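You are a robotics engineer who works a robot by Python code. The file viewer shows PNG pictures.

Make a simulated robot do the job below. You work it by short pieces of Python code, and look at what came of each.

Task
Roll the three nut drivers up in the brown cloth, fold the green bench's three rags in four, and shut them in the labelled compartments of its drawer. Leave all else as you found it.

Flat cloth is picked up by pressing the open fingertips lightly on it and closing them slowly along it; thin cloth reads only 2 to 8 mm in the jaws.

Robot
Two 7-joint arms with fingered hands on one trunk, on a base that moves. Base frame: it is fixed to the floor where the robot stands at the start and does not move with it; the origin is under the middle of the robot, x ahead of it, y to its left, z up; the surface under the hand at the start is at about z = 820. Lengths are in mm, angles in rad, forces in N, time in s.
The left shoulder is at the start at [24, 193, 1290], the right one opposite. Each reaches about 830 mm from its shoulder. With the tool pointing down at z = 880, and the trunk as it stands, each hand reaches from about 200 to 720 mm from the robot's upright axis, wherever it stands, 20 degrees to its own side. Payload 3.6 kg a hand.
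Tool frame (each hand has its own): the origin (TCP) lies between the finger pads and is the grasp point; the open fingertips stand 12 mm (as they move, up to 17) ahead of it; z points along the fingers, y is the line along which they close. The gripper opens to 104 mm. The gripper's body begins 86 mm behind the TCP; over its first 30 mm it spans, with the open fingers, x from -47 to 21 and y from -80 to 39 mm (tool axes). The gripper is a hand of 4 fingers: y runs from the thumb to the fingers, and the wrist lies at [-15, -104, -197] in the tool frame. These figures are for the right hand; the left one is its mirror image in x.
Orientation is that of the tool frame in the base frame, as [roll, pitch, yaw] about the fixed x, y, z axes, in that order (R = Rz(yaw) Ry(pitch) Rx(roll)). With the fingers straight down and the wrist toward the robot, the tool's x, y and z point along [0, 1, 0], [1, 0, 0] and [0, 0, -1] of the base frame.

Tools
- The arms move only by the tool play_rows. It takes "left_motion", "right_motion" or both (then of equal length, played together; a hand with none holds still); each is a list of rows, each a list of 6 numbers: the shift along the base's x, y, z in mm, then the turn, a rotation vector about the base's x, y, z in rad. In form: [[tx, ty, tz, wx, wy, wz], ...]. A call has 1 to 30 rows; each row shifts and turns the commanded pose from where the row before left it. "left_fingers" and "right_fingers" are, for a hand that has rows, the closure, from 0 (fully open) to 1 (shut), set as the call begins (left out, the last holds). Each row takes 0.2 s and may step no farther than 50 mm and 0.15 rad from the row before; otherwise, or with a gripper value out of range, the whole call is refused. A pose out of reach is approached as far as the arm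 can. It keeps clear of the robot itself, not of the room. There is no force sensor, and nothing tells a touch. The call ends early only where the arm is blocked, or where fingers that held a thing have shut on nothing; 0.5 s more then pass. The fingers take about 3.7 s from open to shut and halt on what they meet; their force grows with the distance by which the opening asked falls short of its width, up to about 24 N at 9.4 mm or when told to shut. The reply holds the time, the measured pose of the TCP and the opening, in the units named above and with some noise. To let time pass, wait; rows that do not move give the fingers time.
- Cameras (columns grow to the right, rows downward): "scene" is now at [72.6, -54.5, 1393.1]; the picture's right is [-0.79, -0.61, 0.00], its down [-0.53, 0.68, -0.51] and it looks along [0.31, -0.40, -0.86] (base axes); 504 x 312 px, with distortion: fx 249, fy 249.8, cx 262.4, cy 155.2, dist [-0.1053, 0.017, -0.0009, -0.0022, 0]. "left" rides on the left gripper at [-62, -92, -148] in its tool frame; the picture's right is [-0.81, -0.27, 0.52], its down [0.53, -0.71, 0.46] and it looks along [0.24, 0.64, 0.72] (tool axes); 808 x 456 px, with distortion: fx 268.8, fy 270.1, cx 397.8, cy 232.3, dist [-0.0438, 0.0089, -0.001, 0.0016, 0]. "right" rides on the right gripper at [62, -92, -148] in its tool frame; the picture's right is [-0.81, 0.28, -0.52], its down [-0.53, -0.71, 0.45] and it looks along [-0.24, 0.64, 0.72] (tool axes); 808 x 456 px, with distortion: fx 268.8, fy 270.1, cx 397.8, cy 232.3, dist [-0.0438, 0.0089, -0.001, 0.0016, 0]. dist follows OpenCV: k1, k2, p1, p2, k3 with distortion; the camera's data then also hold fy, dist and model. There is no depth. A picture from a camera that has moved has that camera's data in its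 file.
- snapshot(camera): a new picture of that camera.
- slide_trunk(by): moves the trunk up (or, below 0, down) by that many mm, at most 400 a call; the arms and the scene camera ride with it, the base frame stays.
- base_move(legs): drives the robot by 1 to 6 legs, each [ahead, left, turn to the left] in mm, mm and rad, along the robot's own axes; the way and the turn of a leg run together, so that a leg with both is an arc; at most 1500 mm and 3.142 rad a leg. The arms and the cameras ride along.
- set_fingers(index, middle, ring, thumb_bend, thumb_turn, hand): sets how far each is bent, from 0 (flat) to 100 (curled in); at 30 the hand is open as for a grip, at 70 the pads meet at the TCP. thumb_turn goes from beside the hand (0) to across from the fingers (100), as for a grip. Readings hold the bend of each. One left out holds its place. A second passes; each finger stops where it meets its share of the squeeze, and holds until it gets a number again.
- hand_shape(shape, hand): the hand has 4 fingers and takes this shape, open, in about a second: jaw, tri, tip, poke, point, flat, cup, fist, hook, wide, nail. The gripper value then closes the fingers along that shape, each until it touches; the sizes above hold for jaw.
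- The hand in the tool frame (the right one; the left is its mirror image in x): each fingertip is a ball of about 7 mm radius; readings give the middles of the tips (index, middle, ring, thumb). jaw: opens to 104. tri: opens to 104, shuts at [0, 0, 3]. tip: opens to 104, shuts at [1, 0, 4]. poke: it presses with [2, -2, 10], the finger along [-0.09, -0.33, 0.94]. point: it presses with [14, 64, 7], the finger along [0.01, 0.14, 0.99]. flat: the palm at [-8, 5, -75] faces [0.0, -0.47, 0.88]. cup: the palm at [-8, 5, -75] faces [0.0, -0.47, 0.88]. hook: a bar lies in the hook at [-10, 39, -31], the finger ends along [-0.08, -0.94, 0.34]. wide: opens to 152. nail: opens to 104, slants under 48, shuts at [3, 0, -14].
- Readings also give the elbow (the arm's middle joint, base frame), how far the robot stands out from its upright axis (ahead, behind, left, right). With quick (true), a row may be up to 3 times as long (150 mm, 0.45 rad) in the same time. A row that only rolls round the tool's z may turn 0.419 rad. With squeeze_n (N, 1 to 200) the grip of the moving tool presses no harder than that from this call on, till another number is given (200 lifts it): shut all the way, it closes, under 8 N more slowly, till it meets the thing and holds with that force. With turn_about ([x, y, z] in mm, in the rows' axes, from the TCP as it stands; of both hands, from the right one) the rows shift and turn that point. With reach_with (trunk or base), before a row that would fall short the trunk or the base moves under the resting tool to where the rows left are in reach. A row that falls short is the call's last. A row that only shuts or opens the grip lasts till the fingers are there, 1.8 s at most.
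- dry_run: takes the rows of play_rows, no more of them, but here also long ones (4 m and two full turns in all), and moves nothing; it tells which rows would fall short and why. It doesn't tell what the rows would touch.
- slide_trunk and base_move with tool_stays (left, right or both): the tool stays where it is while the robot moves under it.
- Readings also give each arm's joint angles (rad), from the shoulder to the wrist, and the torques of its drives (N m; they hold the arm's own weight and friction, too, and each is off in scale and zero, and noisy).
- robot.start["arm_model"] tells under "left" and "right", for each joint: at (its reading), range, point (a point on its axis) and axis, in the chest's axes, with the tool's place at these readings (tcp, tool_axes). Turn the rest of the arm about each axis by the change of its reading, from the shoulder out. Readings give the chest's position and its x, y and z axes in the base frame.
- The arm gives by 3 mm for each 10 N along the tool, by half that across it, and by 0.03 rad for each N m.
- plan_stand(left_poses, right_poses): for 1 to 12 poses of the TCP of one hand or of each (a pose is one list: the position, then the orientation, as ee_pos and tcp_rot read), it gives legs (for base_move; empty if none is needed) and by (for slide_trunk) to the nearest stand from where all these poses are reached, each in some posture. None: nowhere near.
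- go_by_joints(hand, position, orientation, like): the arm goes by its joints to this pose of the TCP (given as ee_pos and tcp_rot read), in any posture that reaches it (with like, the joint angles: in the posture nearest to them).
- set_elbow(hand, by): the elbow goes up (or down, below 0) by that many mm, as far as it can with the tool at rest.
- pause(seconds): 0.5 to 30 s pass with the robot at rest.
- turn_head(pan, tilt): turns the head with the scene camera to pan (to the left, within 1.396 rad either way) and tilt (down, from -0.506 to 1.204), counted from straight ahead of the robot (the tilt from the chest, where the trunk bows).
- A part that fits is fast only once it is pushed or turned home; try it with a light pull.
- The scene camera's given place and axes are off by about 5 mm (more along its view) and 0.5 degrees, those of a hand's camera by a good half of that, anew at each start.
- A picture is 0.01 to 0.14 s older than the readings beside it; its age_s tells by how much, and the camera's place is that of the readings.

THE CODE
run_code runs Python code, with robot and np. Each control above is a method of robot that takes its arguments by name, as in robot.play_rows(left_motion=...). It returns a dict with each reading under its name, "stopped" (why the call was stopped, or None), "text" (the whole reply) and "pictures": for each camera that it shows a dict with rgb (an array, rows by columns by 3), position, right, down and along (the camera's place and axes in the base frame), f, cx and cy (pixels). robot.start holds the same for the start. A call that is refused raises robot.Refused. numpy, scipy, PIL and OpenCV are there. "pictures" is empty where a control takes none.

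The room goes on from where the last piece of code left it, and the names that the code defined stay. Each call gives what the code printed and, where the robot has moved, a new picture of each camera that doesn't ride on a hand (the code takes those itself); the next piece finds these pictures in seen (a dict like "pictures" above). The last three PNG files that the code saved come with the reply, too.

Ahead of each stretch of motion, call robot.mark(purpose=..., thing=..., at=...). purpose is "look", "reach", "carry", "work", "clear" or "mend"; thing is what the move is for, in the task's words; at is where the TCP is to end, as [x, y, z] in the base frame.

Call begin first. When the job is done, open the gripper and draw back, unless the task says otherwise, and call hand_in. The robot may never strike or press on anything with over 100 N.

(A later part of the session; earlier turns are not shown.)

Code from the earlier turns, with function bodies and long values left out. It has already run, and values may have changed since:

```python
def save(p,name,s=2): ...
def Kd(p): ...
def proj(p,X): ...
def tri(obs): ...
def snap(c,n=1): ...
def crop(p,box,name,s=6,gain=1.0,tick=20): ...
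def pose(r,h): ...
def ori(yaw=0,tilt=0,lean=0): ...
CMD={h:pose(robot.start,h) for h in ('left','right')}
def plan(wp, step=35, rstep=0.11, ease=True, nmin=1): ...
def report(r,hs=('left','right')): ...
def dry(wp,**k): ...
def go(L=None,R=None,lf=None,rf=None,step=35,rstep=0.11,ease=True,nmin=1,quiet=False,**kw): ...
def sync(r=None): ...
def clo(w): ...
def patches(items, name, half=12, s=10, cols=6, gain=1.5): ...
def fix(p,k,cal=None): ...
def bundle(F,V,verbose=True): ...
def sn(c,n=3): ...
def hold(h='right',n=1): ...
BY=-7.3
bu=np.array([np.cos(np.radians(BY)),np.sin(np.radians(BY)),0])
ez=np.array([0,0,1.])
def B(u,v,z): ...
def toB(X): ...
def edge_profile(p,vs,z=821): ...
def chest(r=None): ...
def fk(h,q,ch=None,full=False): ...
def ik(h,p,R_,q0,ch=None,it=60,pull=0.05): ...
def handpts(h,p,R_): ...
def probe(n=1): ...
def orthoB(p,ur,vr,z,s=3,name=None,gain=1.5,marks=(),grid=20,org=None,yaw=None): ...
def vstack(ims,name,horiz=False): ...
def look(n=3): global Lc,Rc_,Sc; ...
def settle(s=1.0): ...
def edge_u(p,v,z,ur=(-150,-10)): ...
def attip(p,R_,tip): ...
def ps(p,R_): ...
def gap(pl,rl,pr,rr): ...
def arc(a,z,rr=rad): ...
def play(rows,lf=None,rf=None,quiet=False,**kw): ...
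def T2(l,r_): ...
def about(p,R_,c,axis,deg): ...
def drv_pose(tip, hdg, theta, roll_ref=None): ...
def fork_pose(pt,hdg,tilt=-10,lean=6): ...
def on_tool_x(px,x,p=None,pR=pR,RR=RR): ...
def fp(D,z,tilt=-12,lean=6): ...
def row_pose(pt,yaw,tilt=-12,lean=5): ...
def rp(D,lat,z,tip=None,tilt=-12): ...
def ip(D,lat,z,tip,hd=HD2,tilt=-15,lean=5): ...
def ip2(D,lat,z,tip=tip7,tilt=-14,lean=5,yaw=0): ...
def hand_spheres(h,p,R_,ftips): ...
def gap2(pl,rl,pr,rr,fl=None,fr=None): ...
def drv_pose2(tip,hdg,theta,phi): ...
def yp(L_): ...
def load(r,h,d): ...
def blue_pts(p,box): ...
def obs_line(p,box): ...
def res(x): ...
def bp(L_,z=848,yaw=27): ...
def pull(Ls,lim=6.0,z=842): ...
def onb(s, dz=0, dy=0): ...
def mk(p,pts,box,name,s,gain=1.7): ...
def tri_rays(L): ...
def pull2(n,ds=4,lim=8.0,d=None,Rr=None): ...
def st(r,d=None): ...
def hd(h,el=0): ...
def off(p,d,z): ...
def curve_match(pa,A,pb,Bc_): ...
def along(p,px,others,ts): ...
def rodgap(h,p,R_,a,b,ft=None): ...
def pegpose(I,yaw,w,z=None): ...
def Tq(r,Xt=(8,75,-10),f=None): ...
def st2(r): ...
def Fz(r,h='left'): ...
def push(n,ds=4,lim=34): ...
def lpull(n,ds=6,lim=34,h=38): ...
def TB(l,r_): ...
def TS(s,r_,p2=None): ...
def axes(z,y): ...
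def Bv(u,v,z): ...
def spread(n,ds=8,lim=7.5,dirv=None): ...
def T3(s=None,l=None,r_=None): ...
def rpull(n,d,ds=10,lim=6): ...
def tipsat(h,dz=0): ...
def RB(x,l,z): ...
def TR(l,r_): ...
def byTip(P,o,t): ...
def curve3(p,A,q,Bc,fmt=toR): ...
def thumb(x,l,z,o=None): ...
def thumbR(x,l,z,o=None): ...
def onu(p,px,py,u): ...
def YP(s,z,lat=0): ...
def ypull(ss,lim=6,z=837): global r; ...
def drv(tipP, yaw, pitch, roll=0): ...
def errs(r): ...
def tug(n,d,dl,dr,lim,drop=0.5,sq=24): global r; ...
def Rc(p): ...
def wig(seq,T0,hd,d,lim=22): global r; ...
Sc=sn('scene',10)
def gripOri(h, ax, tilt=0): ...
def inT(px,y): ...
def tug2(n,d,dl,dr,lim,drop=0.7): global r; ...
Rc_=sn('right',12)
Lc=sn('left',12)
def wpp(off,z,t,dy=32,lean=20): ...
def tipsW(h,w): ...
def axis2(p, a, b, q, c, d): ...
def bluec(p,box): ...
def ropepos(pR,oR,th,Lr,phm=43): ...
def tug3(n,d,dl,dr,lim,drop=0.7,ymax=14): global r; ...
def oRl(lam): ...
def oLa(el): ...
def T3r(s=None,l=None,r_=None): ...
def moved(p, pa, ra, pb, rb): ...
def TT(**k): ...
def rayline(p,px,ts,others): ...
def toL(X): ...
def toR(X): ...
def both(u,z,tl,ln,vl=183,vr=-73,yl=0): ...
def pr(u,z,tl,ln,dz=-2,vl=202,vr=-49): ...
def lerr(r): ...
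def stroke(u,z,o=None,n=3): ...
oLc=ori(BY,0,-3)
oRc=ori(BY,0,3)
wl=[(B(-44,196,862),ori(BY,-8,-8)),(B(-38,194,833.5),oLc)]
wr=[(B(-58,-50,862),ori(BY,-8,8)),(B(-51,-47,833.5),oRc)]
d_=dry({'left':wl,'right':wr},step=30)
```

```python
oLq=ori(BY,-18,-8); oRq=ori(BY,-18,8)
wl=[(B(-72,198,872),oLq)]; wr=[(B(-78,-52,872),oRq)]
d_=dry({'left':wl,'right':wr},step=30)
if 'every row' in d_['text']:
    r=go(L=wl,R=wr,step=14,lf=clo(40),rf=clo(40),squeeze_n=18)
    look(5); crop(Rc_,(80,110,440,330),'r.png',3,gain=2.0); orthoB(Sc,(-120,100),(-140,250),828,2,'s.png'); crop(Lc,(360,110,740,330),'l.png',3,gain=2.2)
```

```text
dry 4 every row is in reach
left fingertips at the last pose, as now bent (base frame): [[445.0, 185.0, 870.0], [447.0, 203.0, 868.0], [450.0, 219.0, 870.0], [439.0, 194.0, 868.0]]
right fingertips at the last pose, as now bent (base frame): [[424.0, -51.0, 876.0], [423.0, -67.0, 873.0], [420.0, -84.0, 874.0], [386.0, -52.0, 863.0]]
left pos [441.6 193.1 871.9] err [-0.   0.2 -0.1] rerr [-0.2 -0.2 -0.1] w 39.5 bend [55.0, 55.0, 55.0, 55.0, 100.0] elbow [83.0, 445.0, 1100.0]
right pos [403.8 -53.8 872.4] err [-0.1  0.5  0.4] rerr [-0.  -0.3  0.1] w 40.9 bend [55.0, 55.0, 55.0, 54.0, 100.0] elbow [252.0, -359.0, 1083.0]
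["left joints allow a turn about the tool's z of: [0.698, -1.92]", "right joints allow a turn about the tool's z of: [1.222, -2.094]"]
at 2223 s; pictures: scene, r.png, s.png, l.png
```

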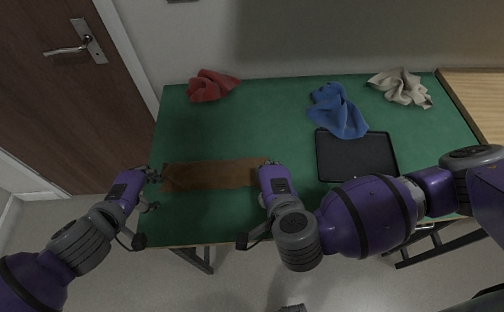

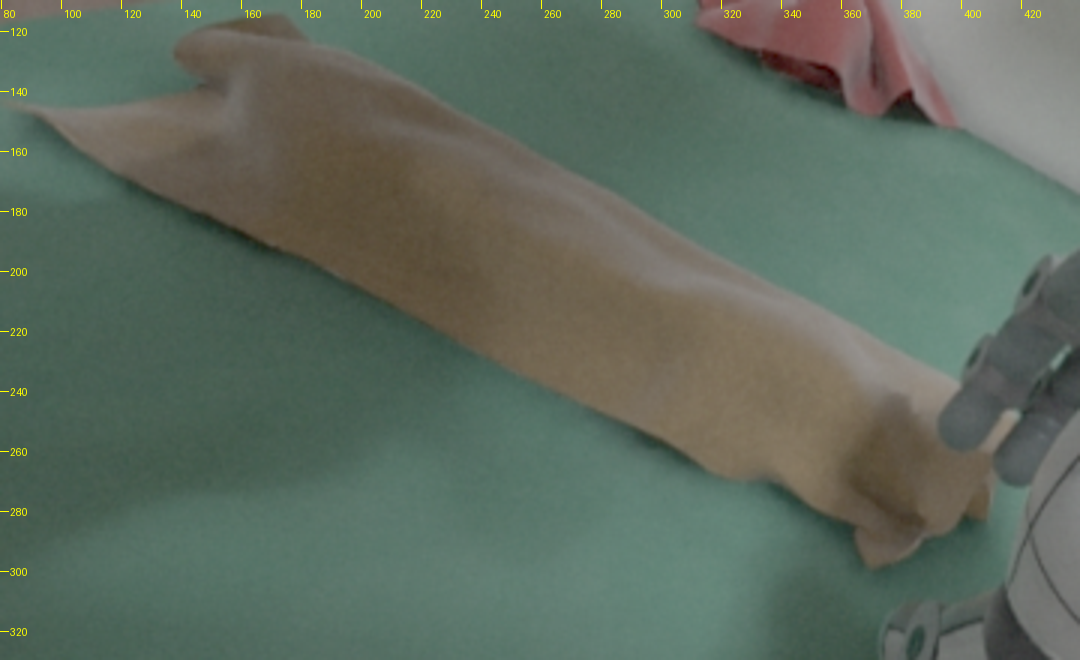

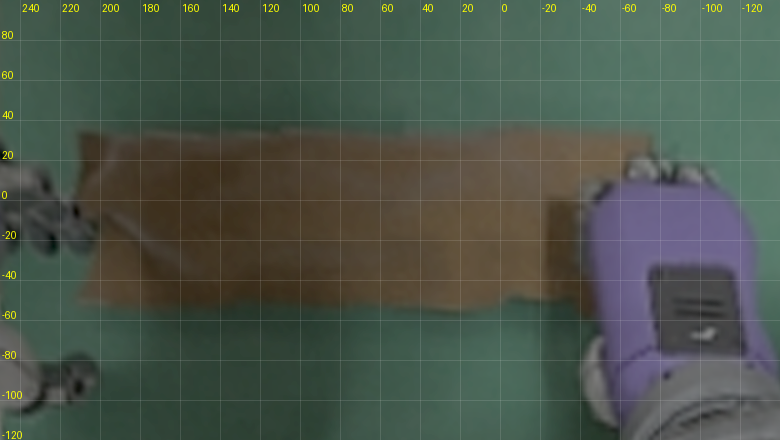

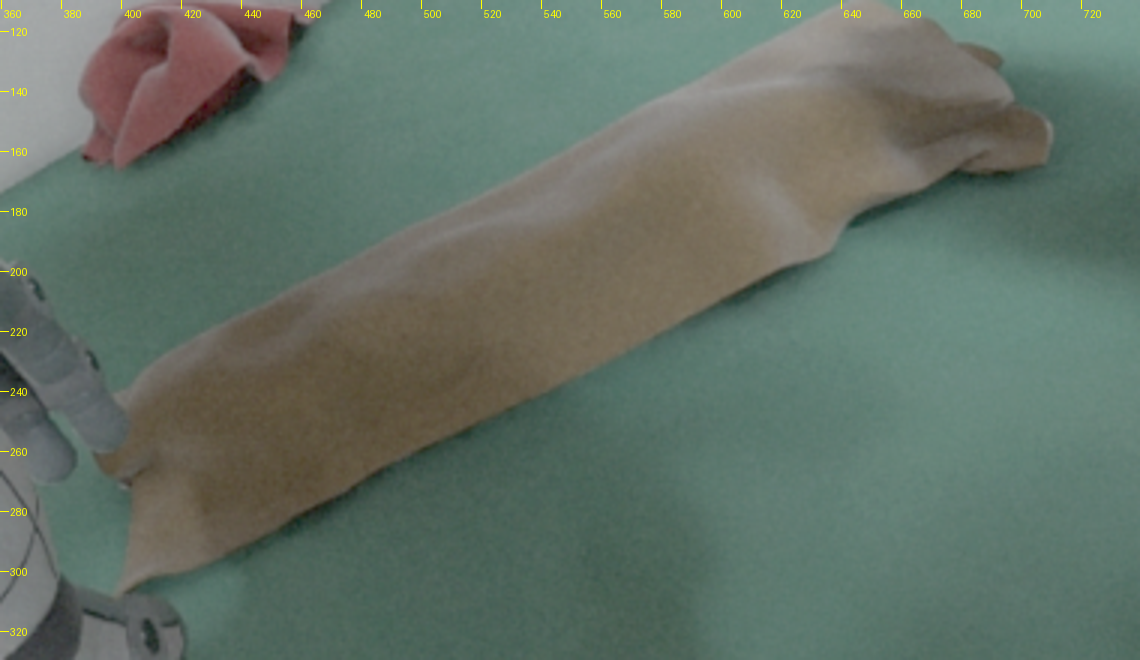

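```python
print(T3(None,(399,307),(84,144)),T3(None,(709,164),(370,298)),T3(None,(709,150),(387,289)))
oLc=ori(BY,-7,-2); oRc=ori(BY,-7,2)
wl=[(B(-42,195,852),oLc),(B(-38,194,834),oLc)]
wr=[(B(-54,-46,852),oRc),(B(-50,-45,834),oRc)]
d_=dry({'left':wl,'right':wr},step=30)
def zerr(r,h): return round(pose(r,h)[0][2]-CMD[h][0][2],1)
if 'every row' in d_['text']:
    r=go(L=wl,R=wr,step=12,lf=clo(36),rf=clo(36),squeeze_n=7,quiet=True); print(zerr(r,'left'),zerr(r,'right'))
    dz={h:max(0,min(2.5,1.6-zerr(r,h))) for h in ('left','right')}
    r=go(L=[(CMD['left'][0]-ez*dz['left'],oLc)],R=[(CMD['right'][0]-ez*dz['right'],oRc)],quiet=True); print(dz,zerr(r,'left'),zerr(r,'right'))
    print([toB(t).round(1) for t in tipsat('left')],[toB(t).round(1) for t in tipsat('right')])
    look(3); crop(Rc_,(310,200,470,360),'r.png',5,gain=2.0); crop(Lc,(330,200,490,360),'l.png',5,gain=2.4)
```

```text
(array([-46., 215., 822.]), array([0.4, 0.4]), 59) (array([-57., -45., 824.]), array([0.3, 0.3]), 248) (array([-46., -56., 828.]), array([2.4, 2.4]), 259)
dry 3 every row is in reach
left fingertips at the last pose, as now bent (base frame): [[501.0, 175.0, 833.0], [503.0, 192.0, 833.0], [505.0, 208.0, 836.0], [447.0, 188.0, 828.0]]
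right fingertips at the last pose, as now bent (base frame): [[460.0, -48.0, 835.0], [458.0, -65.0, 833.0], [457.0, -82.0, 836.0], [405.0, -47.0, 828.0]]
1.7 1.3
{'left': 0, 'right': np.float64(0.30000000000000004)} 1.7 2.0
[array([-13.3, 187.9, 833.4]), array([-12. , 204.5, 833. ]), array([-13.1, 220.9, 836. ]), array([-63.7, 194.1, 827.8])] [array([-24.5, -38.4, 832.7]), array([-24.6, -55.9, 832.7]), array([-24. , -73.4, 835.9]), array([-74.5, -44.7, 827.7])]
at 2225 s; pictures: scene, r.png, l.png
```

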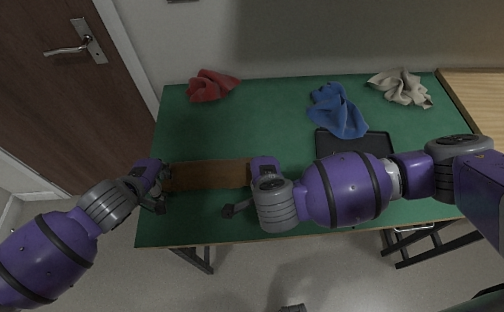

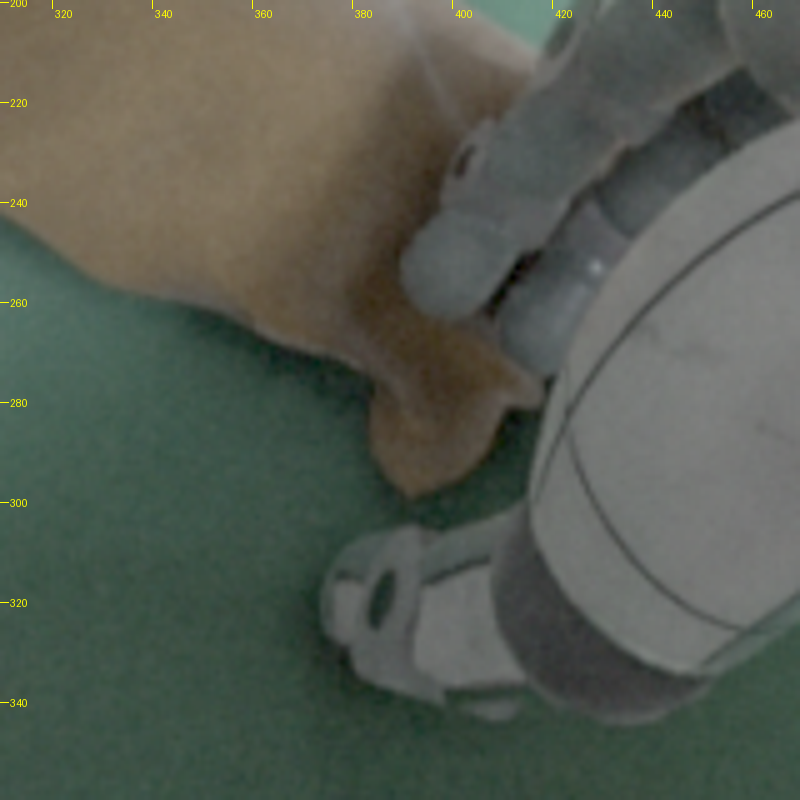

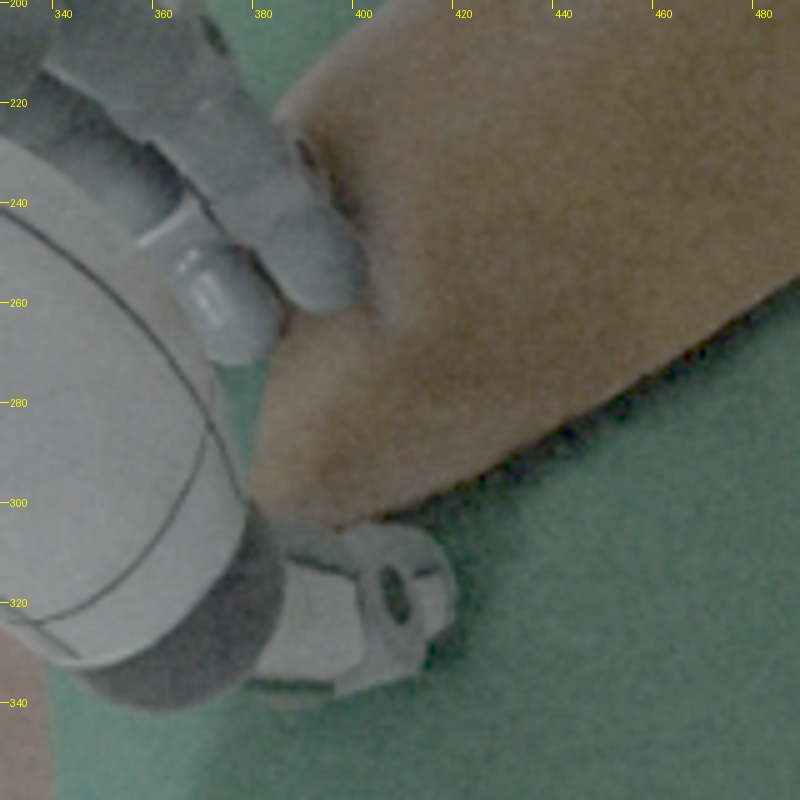

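```python
def thumbAt(u,v,z,o,w): return (byTip(B(u,v,z),o,np.array([0,-(w/2+8.3),2.3])),o)
wl=[thumbAt(-62,194,826.8,ori(BY,-3.5,-2),36)]; wr=[thumbAt(-73,-44,826.8,ori(BY,-3.5,2),36)]
r=go(L=wl,R=wr,nmin=2,quiet=True); print(zerr(r,'left'),zerr(r,'right'))
wl=[thumbAt(-54,194,826.8,ori(BY,-6,-2),14)]; wr=[thumbAt(-66,-44,826.8,ori(BY,-6,2),14)]
r=go(L=wl,R=wr,nmin=4,lf=clo(14),rf=clo(14),squeeze_n=7); print(zerr(r,'left'),zerr(r,'right'))
print([toB(t).round(1) for t in tipsat('left')],[toB(t).round(1) for t in tipsat('right')])
look(3); crop(Rc_,(330,220,450,340),'r.png',7,gain=2.0); crop(Lc,(340,220,460,340),'l.png',7,gain=2.4)
```

```text
3.4 3.0
left pos [473.5 184.5 831.7] err [-0.4 -0.4  1. ] rerr [ 0.1  0.1 -0.3] w 21.0 bend [67.0, 64.0, 66.0, 62.0, 100.0] elbow [147.0, 416.0, 1077.0]
right pos [431.5 -49.9 831.4] err [-0.2 -0.1  0.7] rerr [ 0.1 -0.   0.2] w 16.0 bend [69.0, 68.0, 68.0, 65.0, 100.0] elbow [274.0, -336.0, 1085.0]
["left joints allow a turn about the tool's z of: [0.698, -2.618]", "right joints allow a turn about the tool's z of: [0.873, -1.745]"]
1.0 0.7
[array([-25.6, 188.6, 829.2]), array([-22.8, 205.6, 828.7]), array([-26.2, 221.1, 831.4]), array([-50.6, 193. , 828.3])] [array([-39.2, -39. , 830.5]), array([-40.4, -55.3, 829.5]), array([-40.6, -71.2, 830.2]), array([-57.7, -43.7, 828.9])]
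at 2228 s; pictures: scene, r.png, l.png
```

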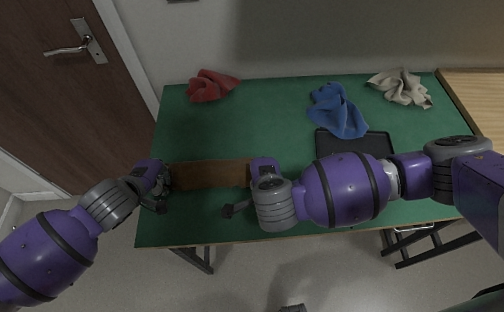

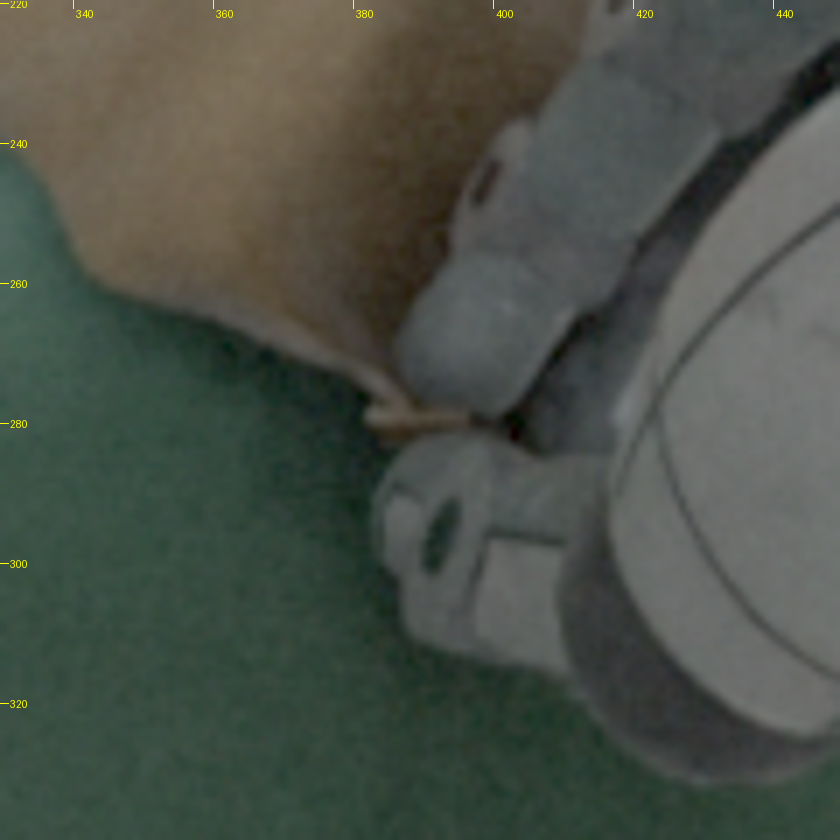

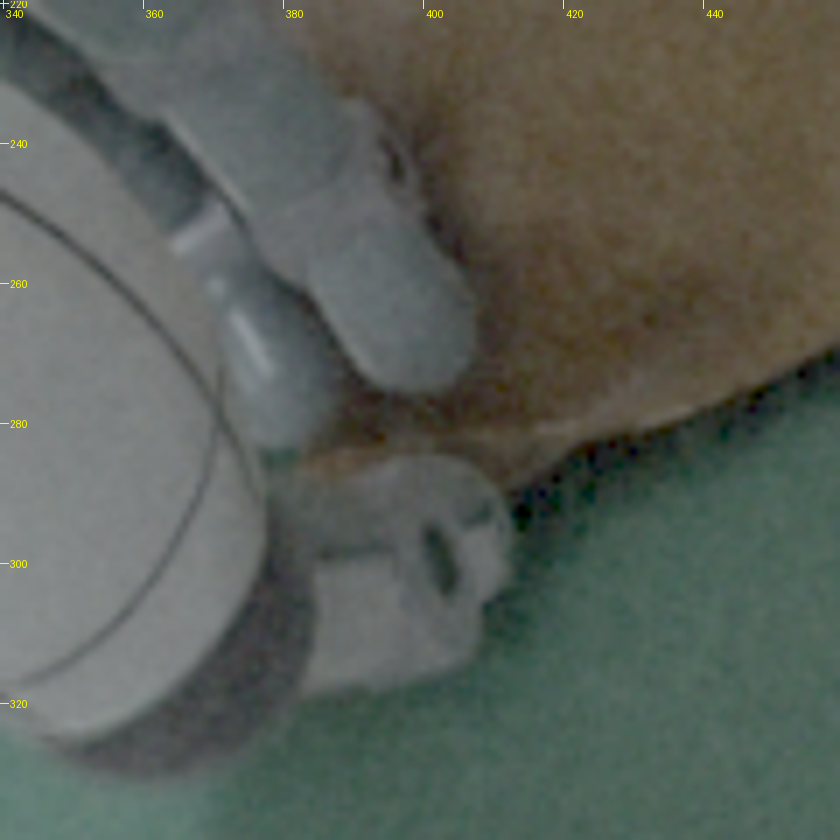

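```python
wl=[(CMD['left'][0]+bu*-1+ez*0.3,ori(BY,-13,-2))]; wr=[(CMD['right'][0]+bu*1+ez*0.3,ori(BY,-13,2))]
r=go(L=wl,R=wr,nmin=2,lf=1.0,rf=1.0,squeeze_n=18,quiet=True)
r=play(hold(['left','right'],1),lf=1.0,rf=1.0,squeeze_n=18,quiet=True)
r=play(hold(['left','right'],2),lf=1.0,rf=1.0,squeeze_n=18)
print(r['left_fingertips'],r['right_fingertips'])
look(2); crop(Rc_,(330,220,450,340),'a.png',5,gain=2.0)
wl=[(B(-44,196,860),ori(BY,-14,-12))]; wr=[(B(-50,-47,860),ori(BY,-14,12))]
r=go(L=wl,R=wr,step=7)
look(3); crop(Rc_,(80,110,460,350),'r.png',3,gain=2.0); crop(Lc,(340,110,740,350),'l.png',3,gain=2.2)
```

```text
left pos [473.5 184.1 832.6] err [ 0.6 -0.9  1.6] rerr [ 0.1  0.1 -0.1] w 0.8 bend [69.0, 71.0, 71.0, 72.0, 100.0] elbow [125.0, 414.0, 1069.0]
right pos [432.4 -50.1 830.9] err [-0.3 -0.1 -0.1] rerr [0.1 0.1 0.2] w 0.0 bend [70.0, 72.0, 72.0, 73.0, 100.0] elbow [267.0, -332.0, 1076.0]
["left joints allow a turn about the tool's z of: [0.698, -2.793]", "right joints allow a turn about the tool's z of: [1.396, -1.92]"]
[[-6.0, 7.7, 4.2], [12.5, 6.6, 3.2], [27.3, 2.8, -0.2], [0.3, -1.3, 0.9]] [[7.5, 6.7, 3.8], [-11.2, 1.1, 1.7], [-28.7, -0.3, 0.0], [-0.6, 0.1, -0.3]]
left pos [469.1 187.4 860. ] err [-0.1 -0.   0. ] rerr [ 0.1  0.1 -0.1] w 0.0 bend [71.0, 71.0, 71.0, 73.0, 100.0] elbow [118.0, 441.0, 1100.0]
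right pos [432.3 -52.5 859.8] err [-0.   0.4 -0.2] rerr [ 0.1 -0.   0.1] w 0.0 bend [70.0, 72.0, 72.0, 73.0, 100.0] elbow [255.0, -368.1, 1094.0]
["left joints allow a turn about the tool's z of: [0.524, -2.443]", "right joints allow a turn about the tool's z of: [1.047, -5.934]"]
at 2232 s; pictures: scene, a.png, r.png, l.png
```

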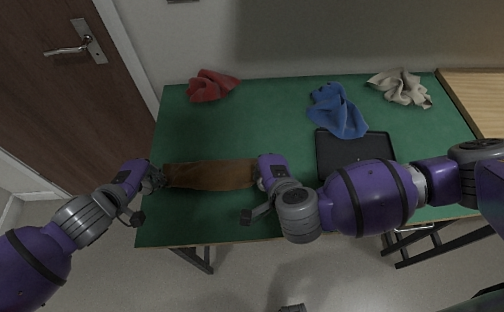

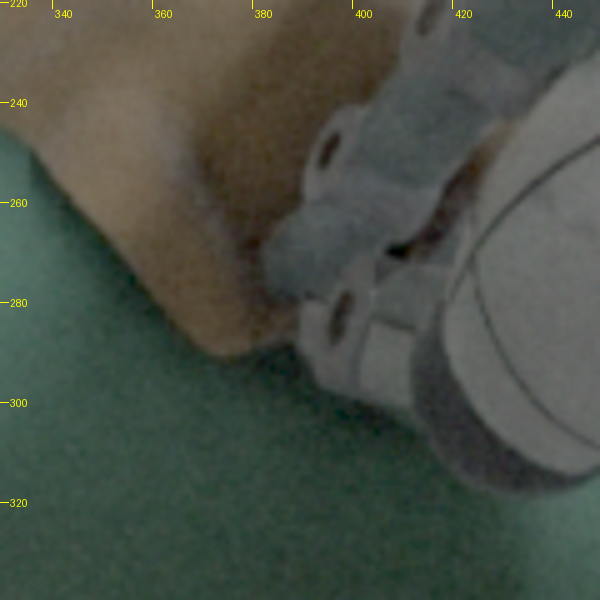

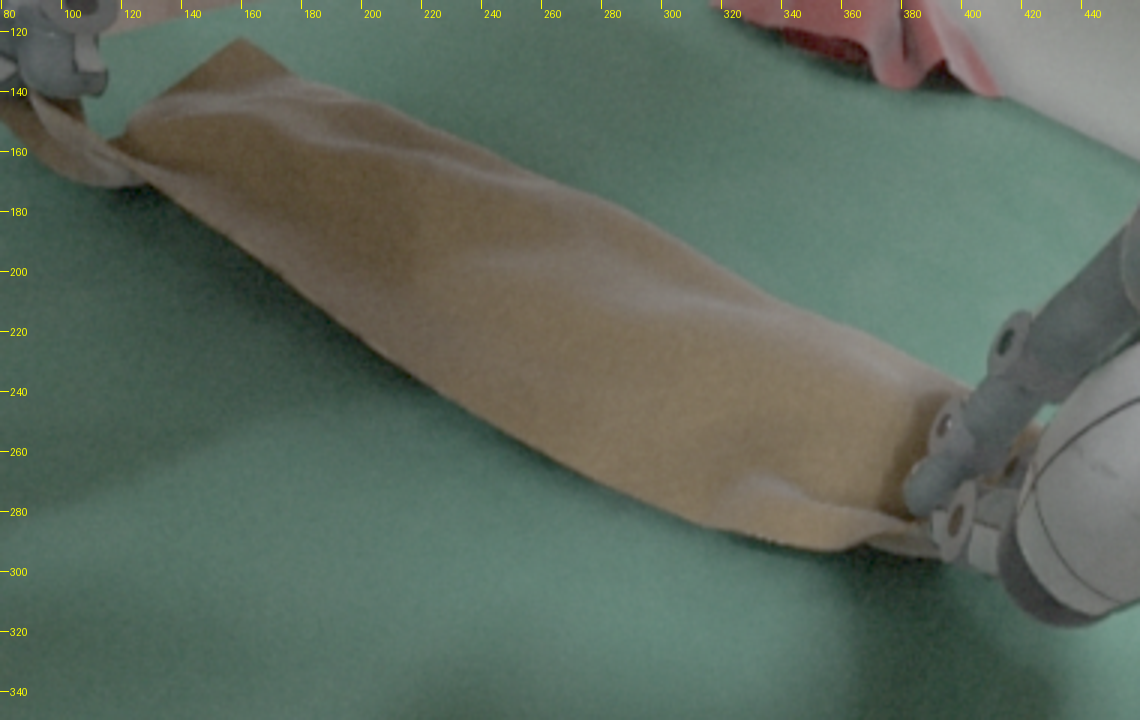

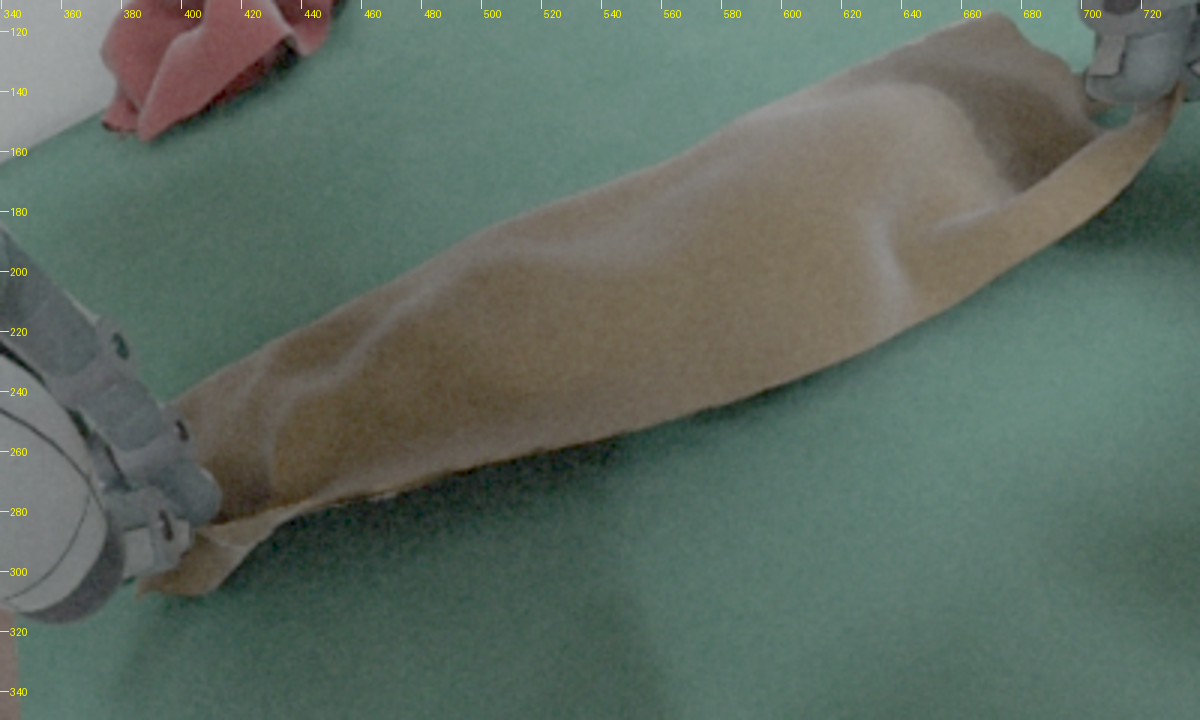

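```python
def pr2(u,z,tl,ln,dz=0,vl=200,vr=-51): return (B(u,vl,z),ori(BY,tl,-ln)),(B(u,vr,z+dz),ori(BY,tl,ln))
path=[pr2(-34,890,-12,18),pr2(-6,917,-8,22),pr2(26,928,-4,22)]
d_=dry({'left':[p[0] for p in path],'right':[p[1] for p in path]},step=30)
if 'every row' in d_['text']:
    r=go(L=[p[0] for p in path],R=[p[1] for p in path],step=9)
    look(3); crop(Rc_,(80,160,470,440),'r.png',3,gain=2.0); crop(Lc,(330,150,720,430),'l.png',3,gain=2.2); orthoB(Sc,(-100,140),(-140,250),838,2,'s.png')
```

```text
dry 5 every row is in reach
left fingertips at the last pose, as now bent (base frame): [[541.0, 174.0, 928.0], [546.0, 192.0, 922.0], [544.0, 207.0, 918.0], [538.0, 184.0, 927.0]]
right fingertips at the last pose, as now bent (base frame): [[514.0, -58.0, 928.0], [507.0, -76.0, 922.0], [505.0, -92.0, 918.0], [508.0, -66.0, 928.0]]
left pos [539.2 182.1 927.8] err [ 0.1 -0.4 -0.2] rerr [ 0.1 -0.2  0. ] w 0.0 bend [71.0, 71.0, 71.0, 73.0, 100.0] elbow [197.0, 445.0, 1141.0]
right pos [506.9 -66.5 928.5] err [-0.3 -0.   0.5] rerr [ 0.1 -0.1 -0. ] w 0.0 bend [70.0, 72.0, 72.0, 73.0, 100.0] elbow [278.0, -402.0, 1162.0]
["left joints allow a turn about the tool's z of: [0.175, -2.618]", "right joints allow a turn about the tool's z of: [1.92, -6.109]"]
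at 2236 s; pictures: scene, r.png, l.png, s.png
```

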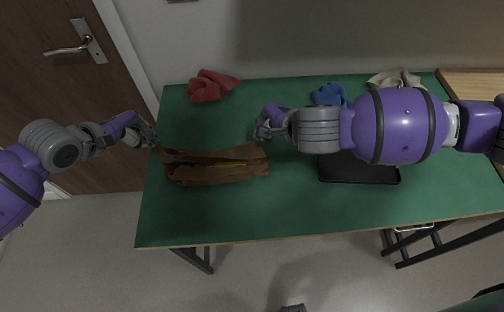

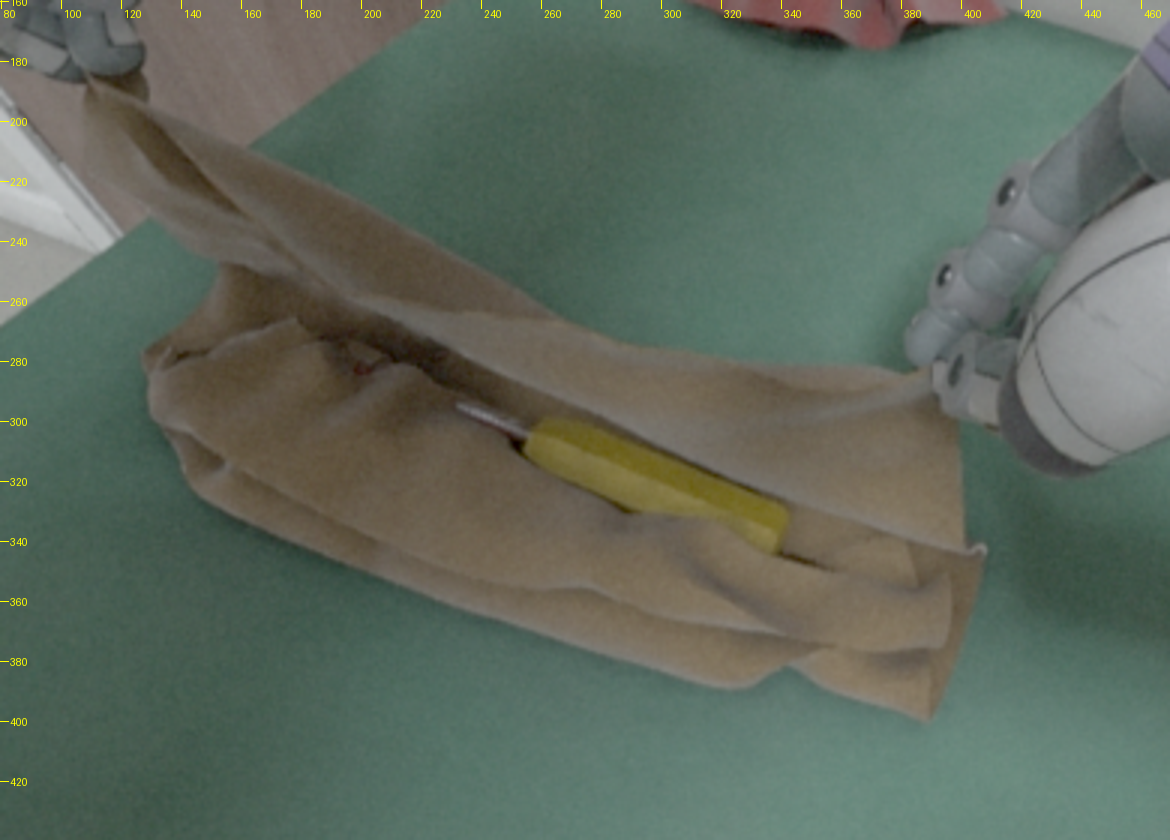

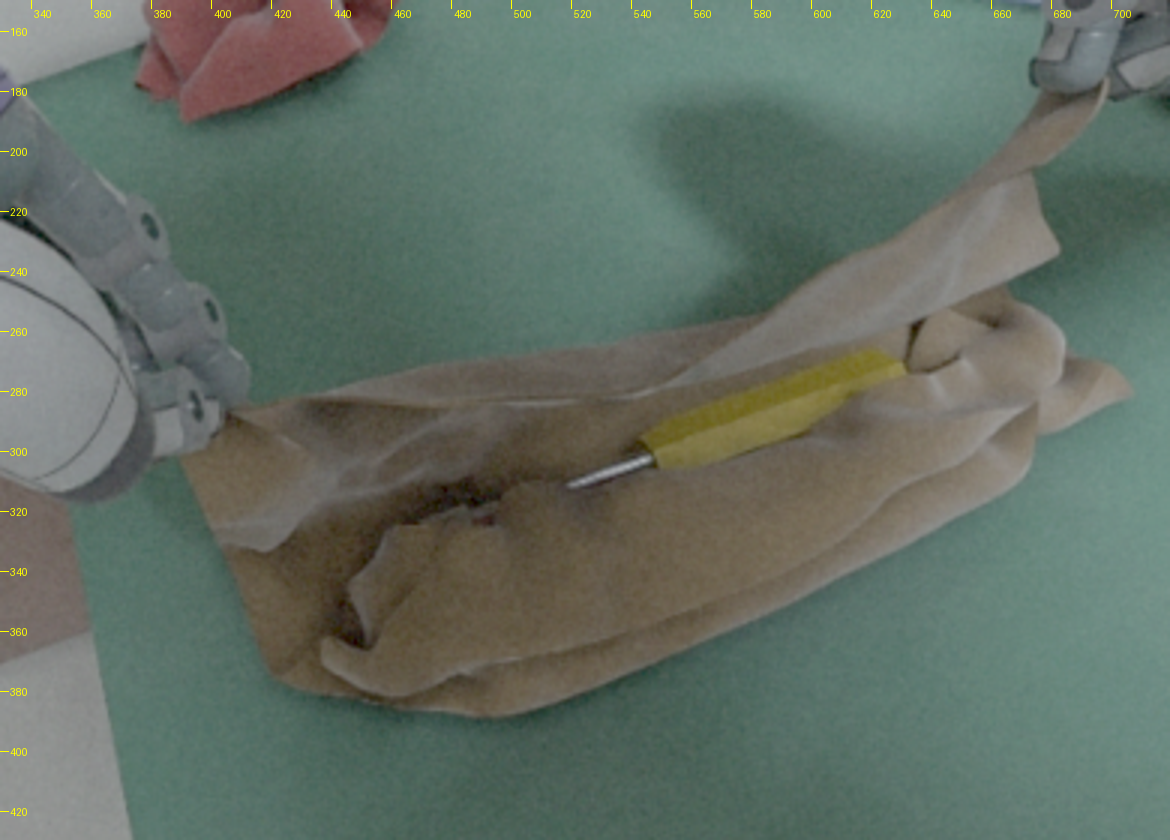

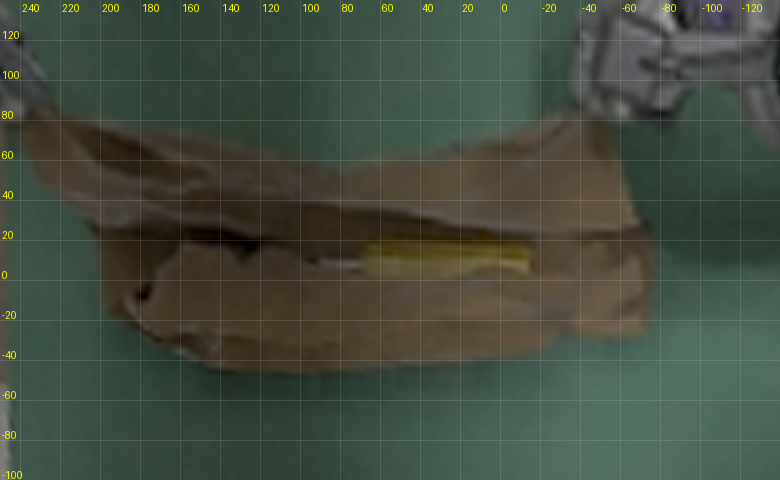

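```python
path=[pr2(20,945,-4,24,2,203,-54),pr2(12,960,-4,24,2,203,-54)]
d_=dry({'left':[p[0] for p in path],'right':[p[1] for p in path]},step=30)
if 'every row' in d_['text']:
    r=go(L=[p[0] for p in path],R=[p[1] for p in path],step=6)
    look(3); crop(Rc_,(80,160,470,440),'r.png',3,gain=2.0); crop(Lc,(330,150,720,430),'l.png',3,gain=2.2); orthoB(Sc,(-100,140),(-140,250),838,2,'s.png')
```

```text
dry 2 every row is in reach
left fingertips at the last pose, as now bent (base frame): [[527.0, 179.0, 960.0], [532.0, 197.0, 954.0], [530.0, 211.0, 949.0], [525.0, 189.0, 959.0]]
right fingertips at the last pose, as now bent (base frame): [[500.0, -59.0, 962.0], [493.0, -77.0, 956.0], [489.0, -93.0, 951.0], [494.0, -68.0, 962.0]]
left pos [526.  187.6 959.7] err [ 0.4  0.4 -0.3] rerr [-0.2 -0.2  0. ] w 0.0 bend [71.0, 71.0, 71.0, 73.0, 100.0] elbow [187.1, 461.0, 1164.0]
right pos [492.9 -67.2 962.3] err [-0.   0.5  0.3] rerr [-0.4 -0.2 -0.1] w 0.0 bend [70.0, 72.0, 72.0, 73.0, 100.0] elbow [271.0, -415.0, 1173.0]
["left joints allow a turn about the tool's z of: [0.175, -2.618]", "right joints allow a turn about the tool's z of: [1.745, -6.109]"]
at 2238 s; pictures: scene, r.png, l.png, s.png
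```

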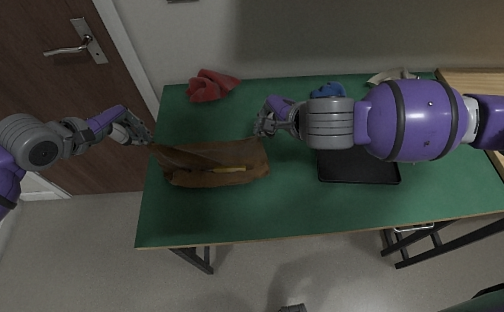

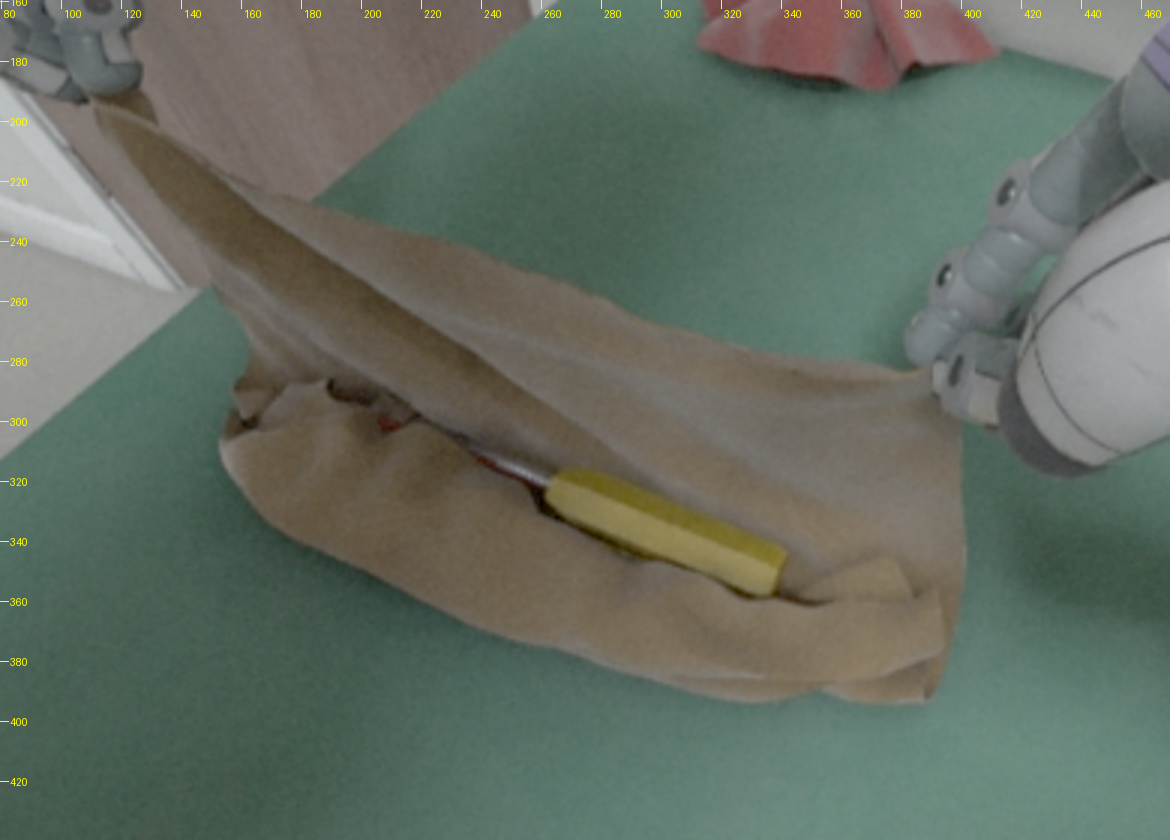

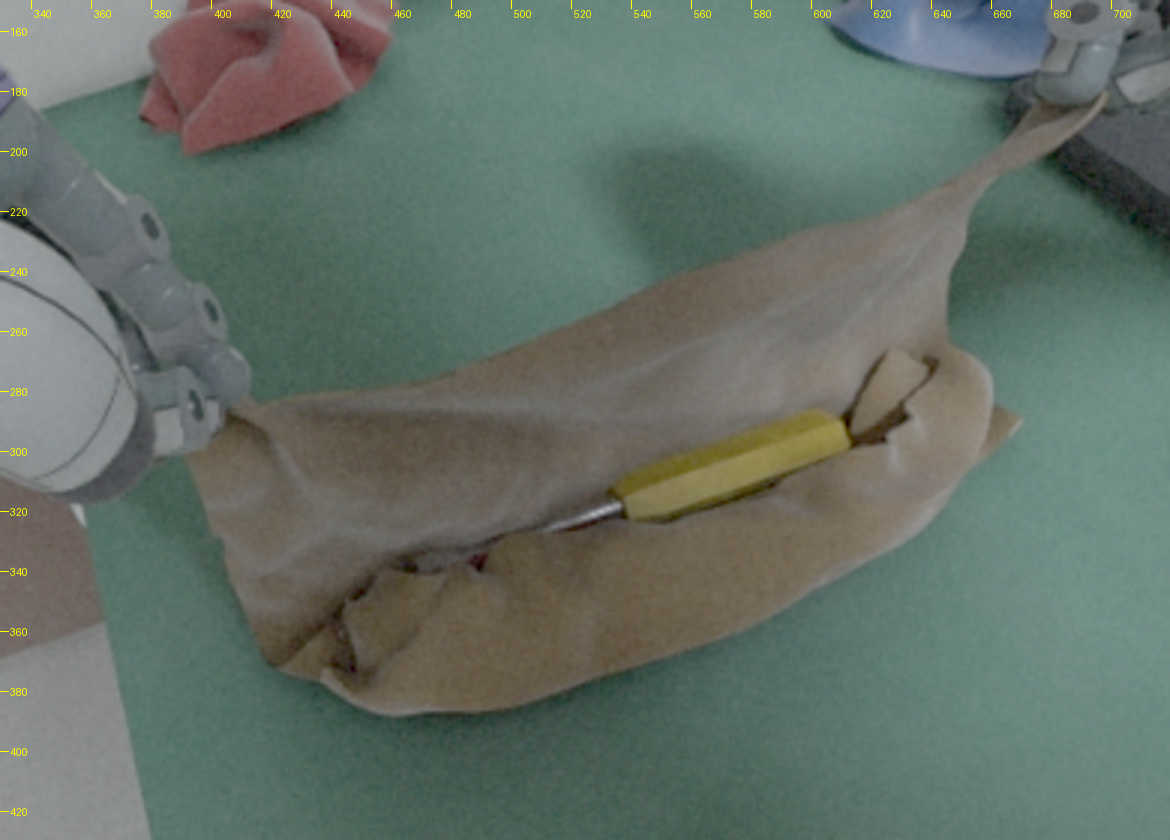

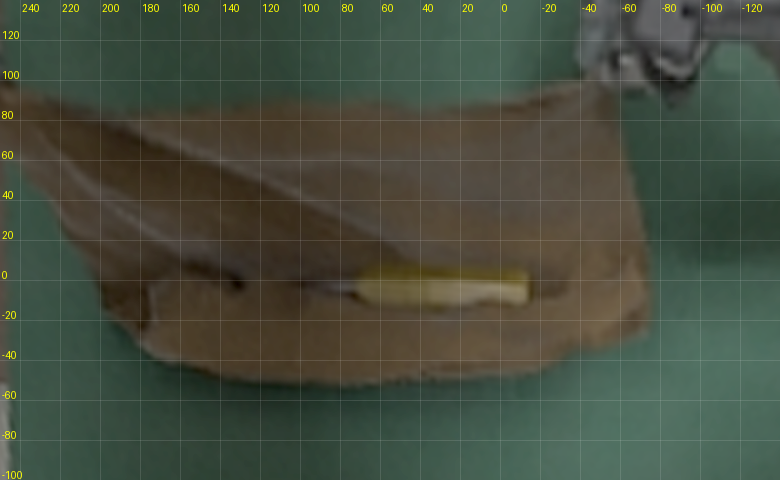

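```python
import time
look(1)
for h in ('left','right'):
    print(h, toB(CMD[h][0]))
save(Lc,'l.png',1); save(Rc_,'r.png',1); save(Sc,'s.png',2)
```

```text
left [ 12. 203. 960.]
right [ 12. -54. 962.]
at 2238 s; pictures: l.png, r.png, s.png
```

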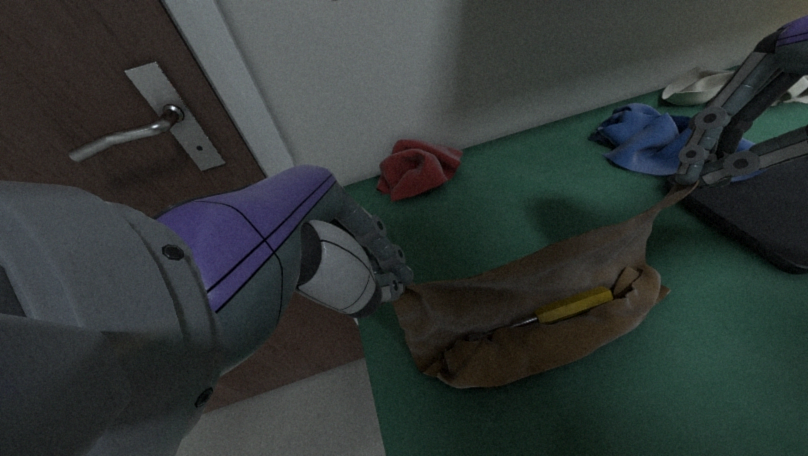

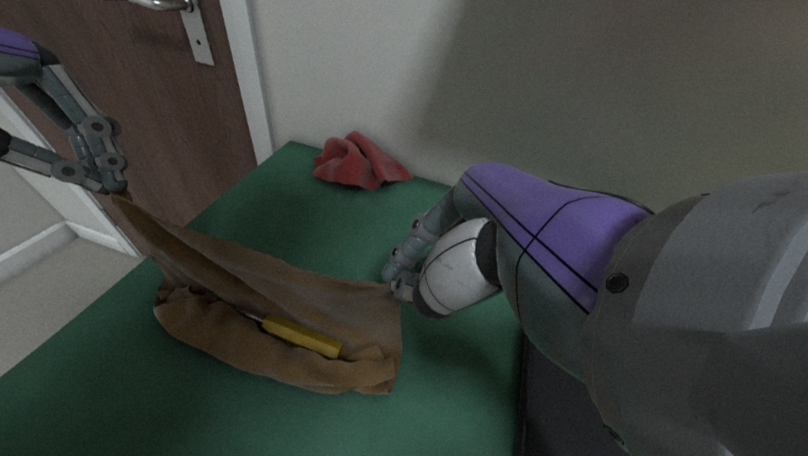

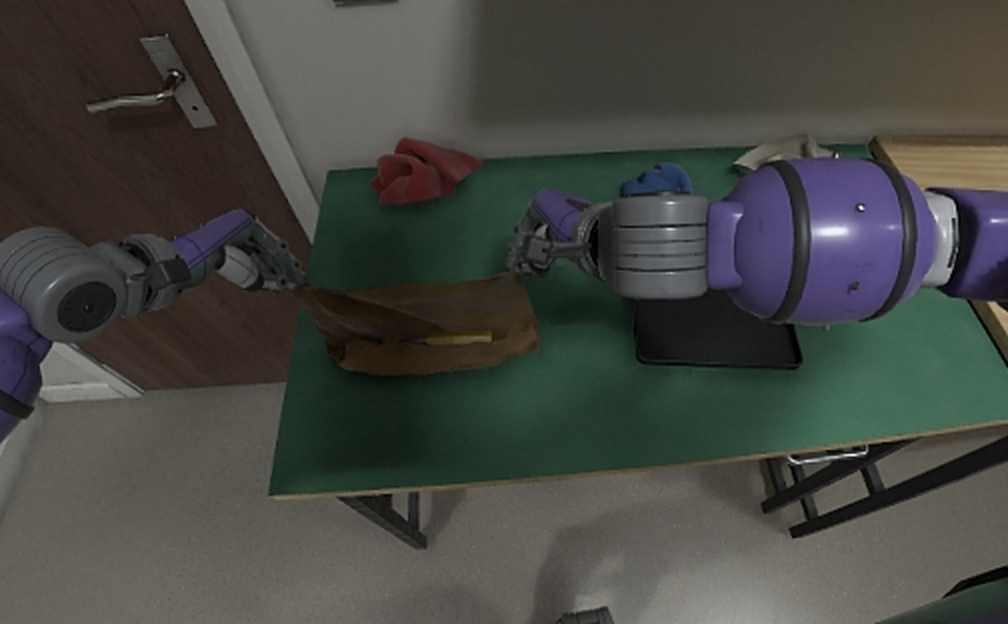

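```python
look(4)
crop(Lc,(380,160,720,410),'l.png',4,1.7); crop(Rc_,(100,180,440,420),'r.png',4,1.7); crop(Sc,(135,120,285,200),'s.png',8,1.6)
```

```text
at 2238 s; pictures: l.png, r.png, s.png
```

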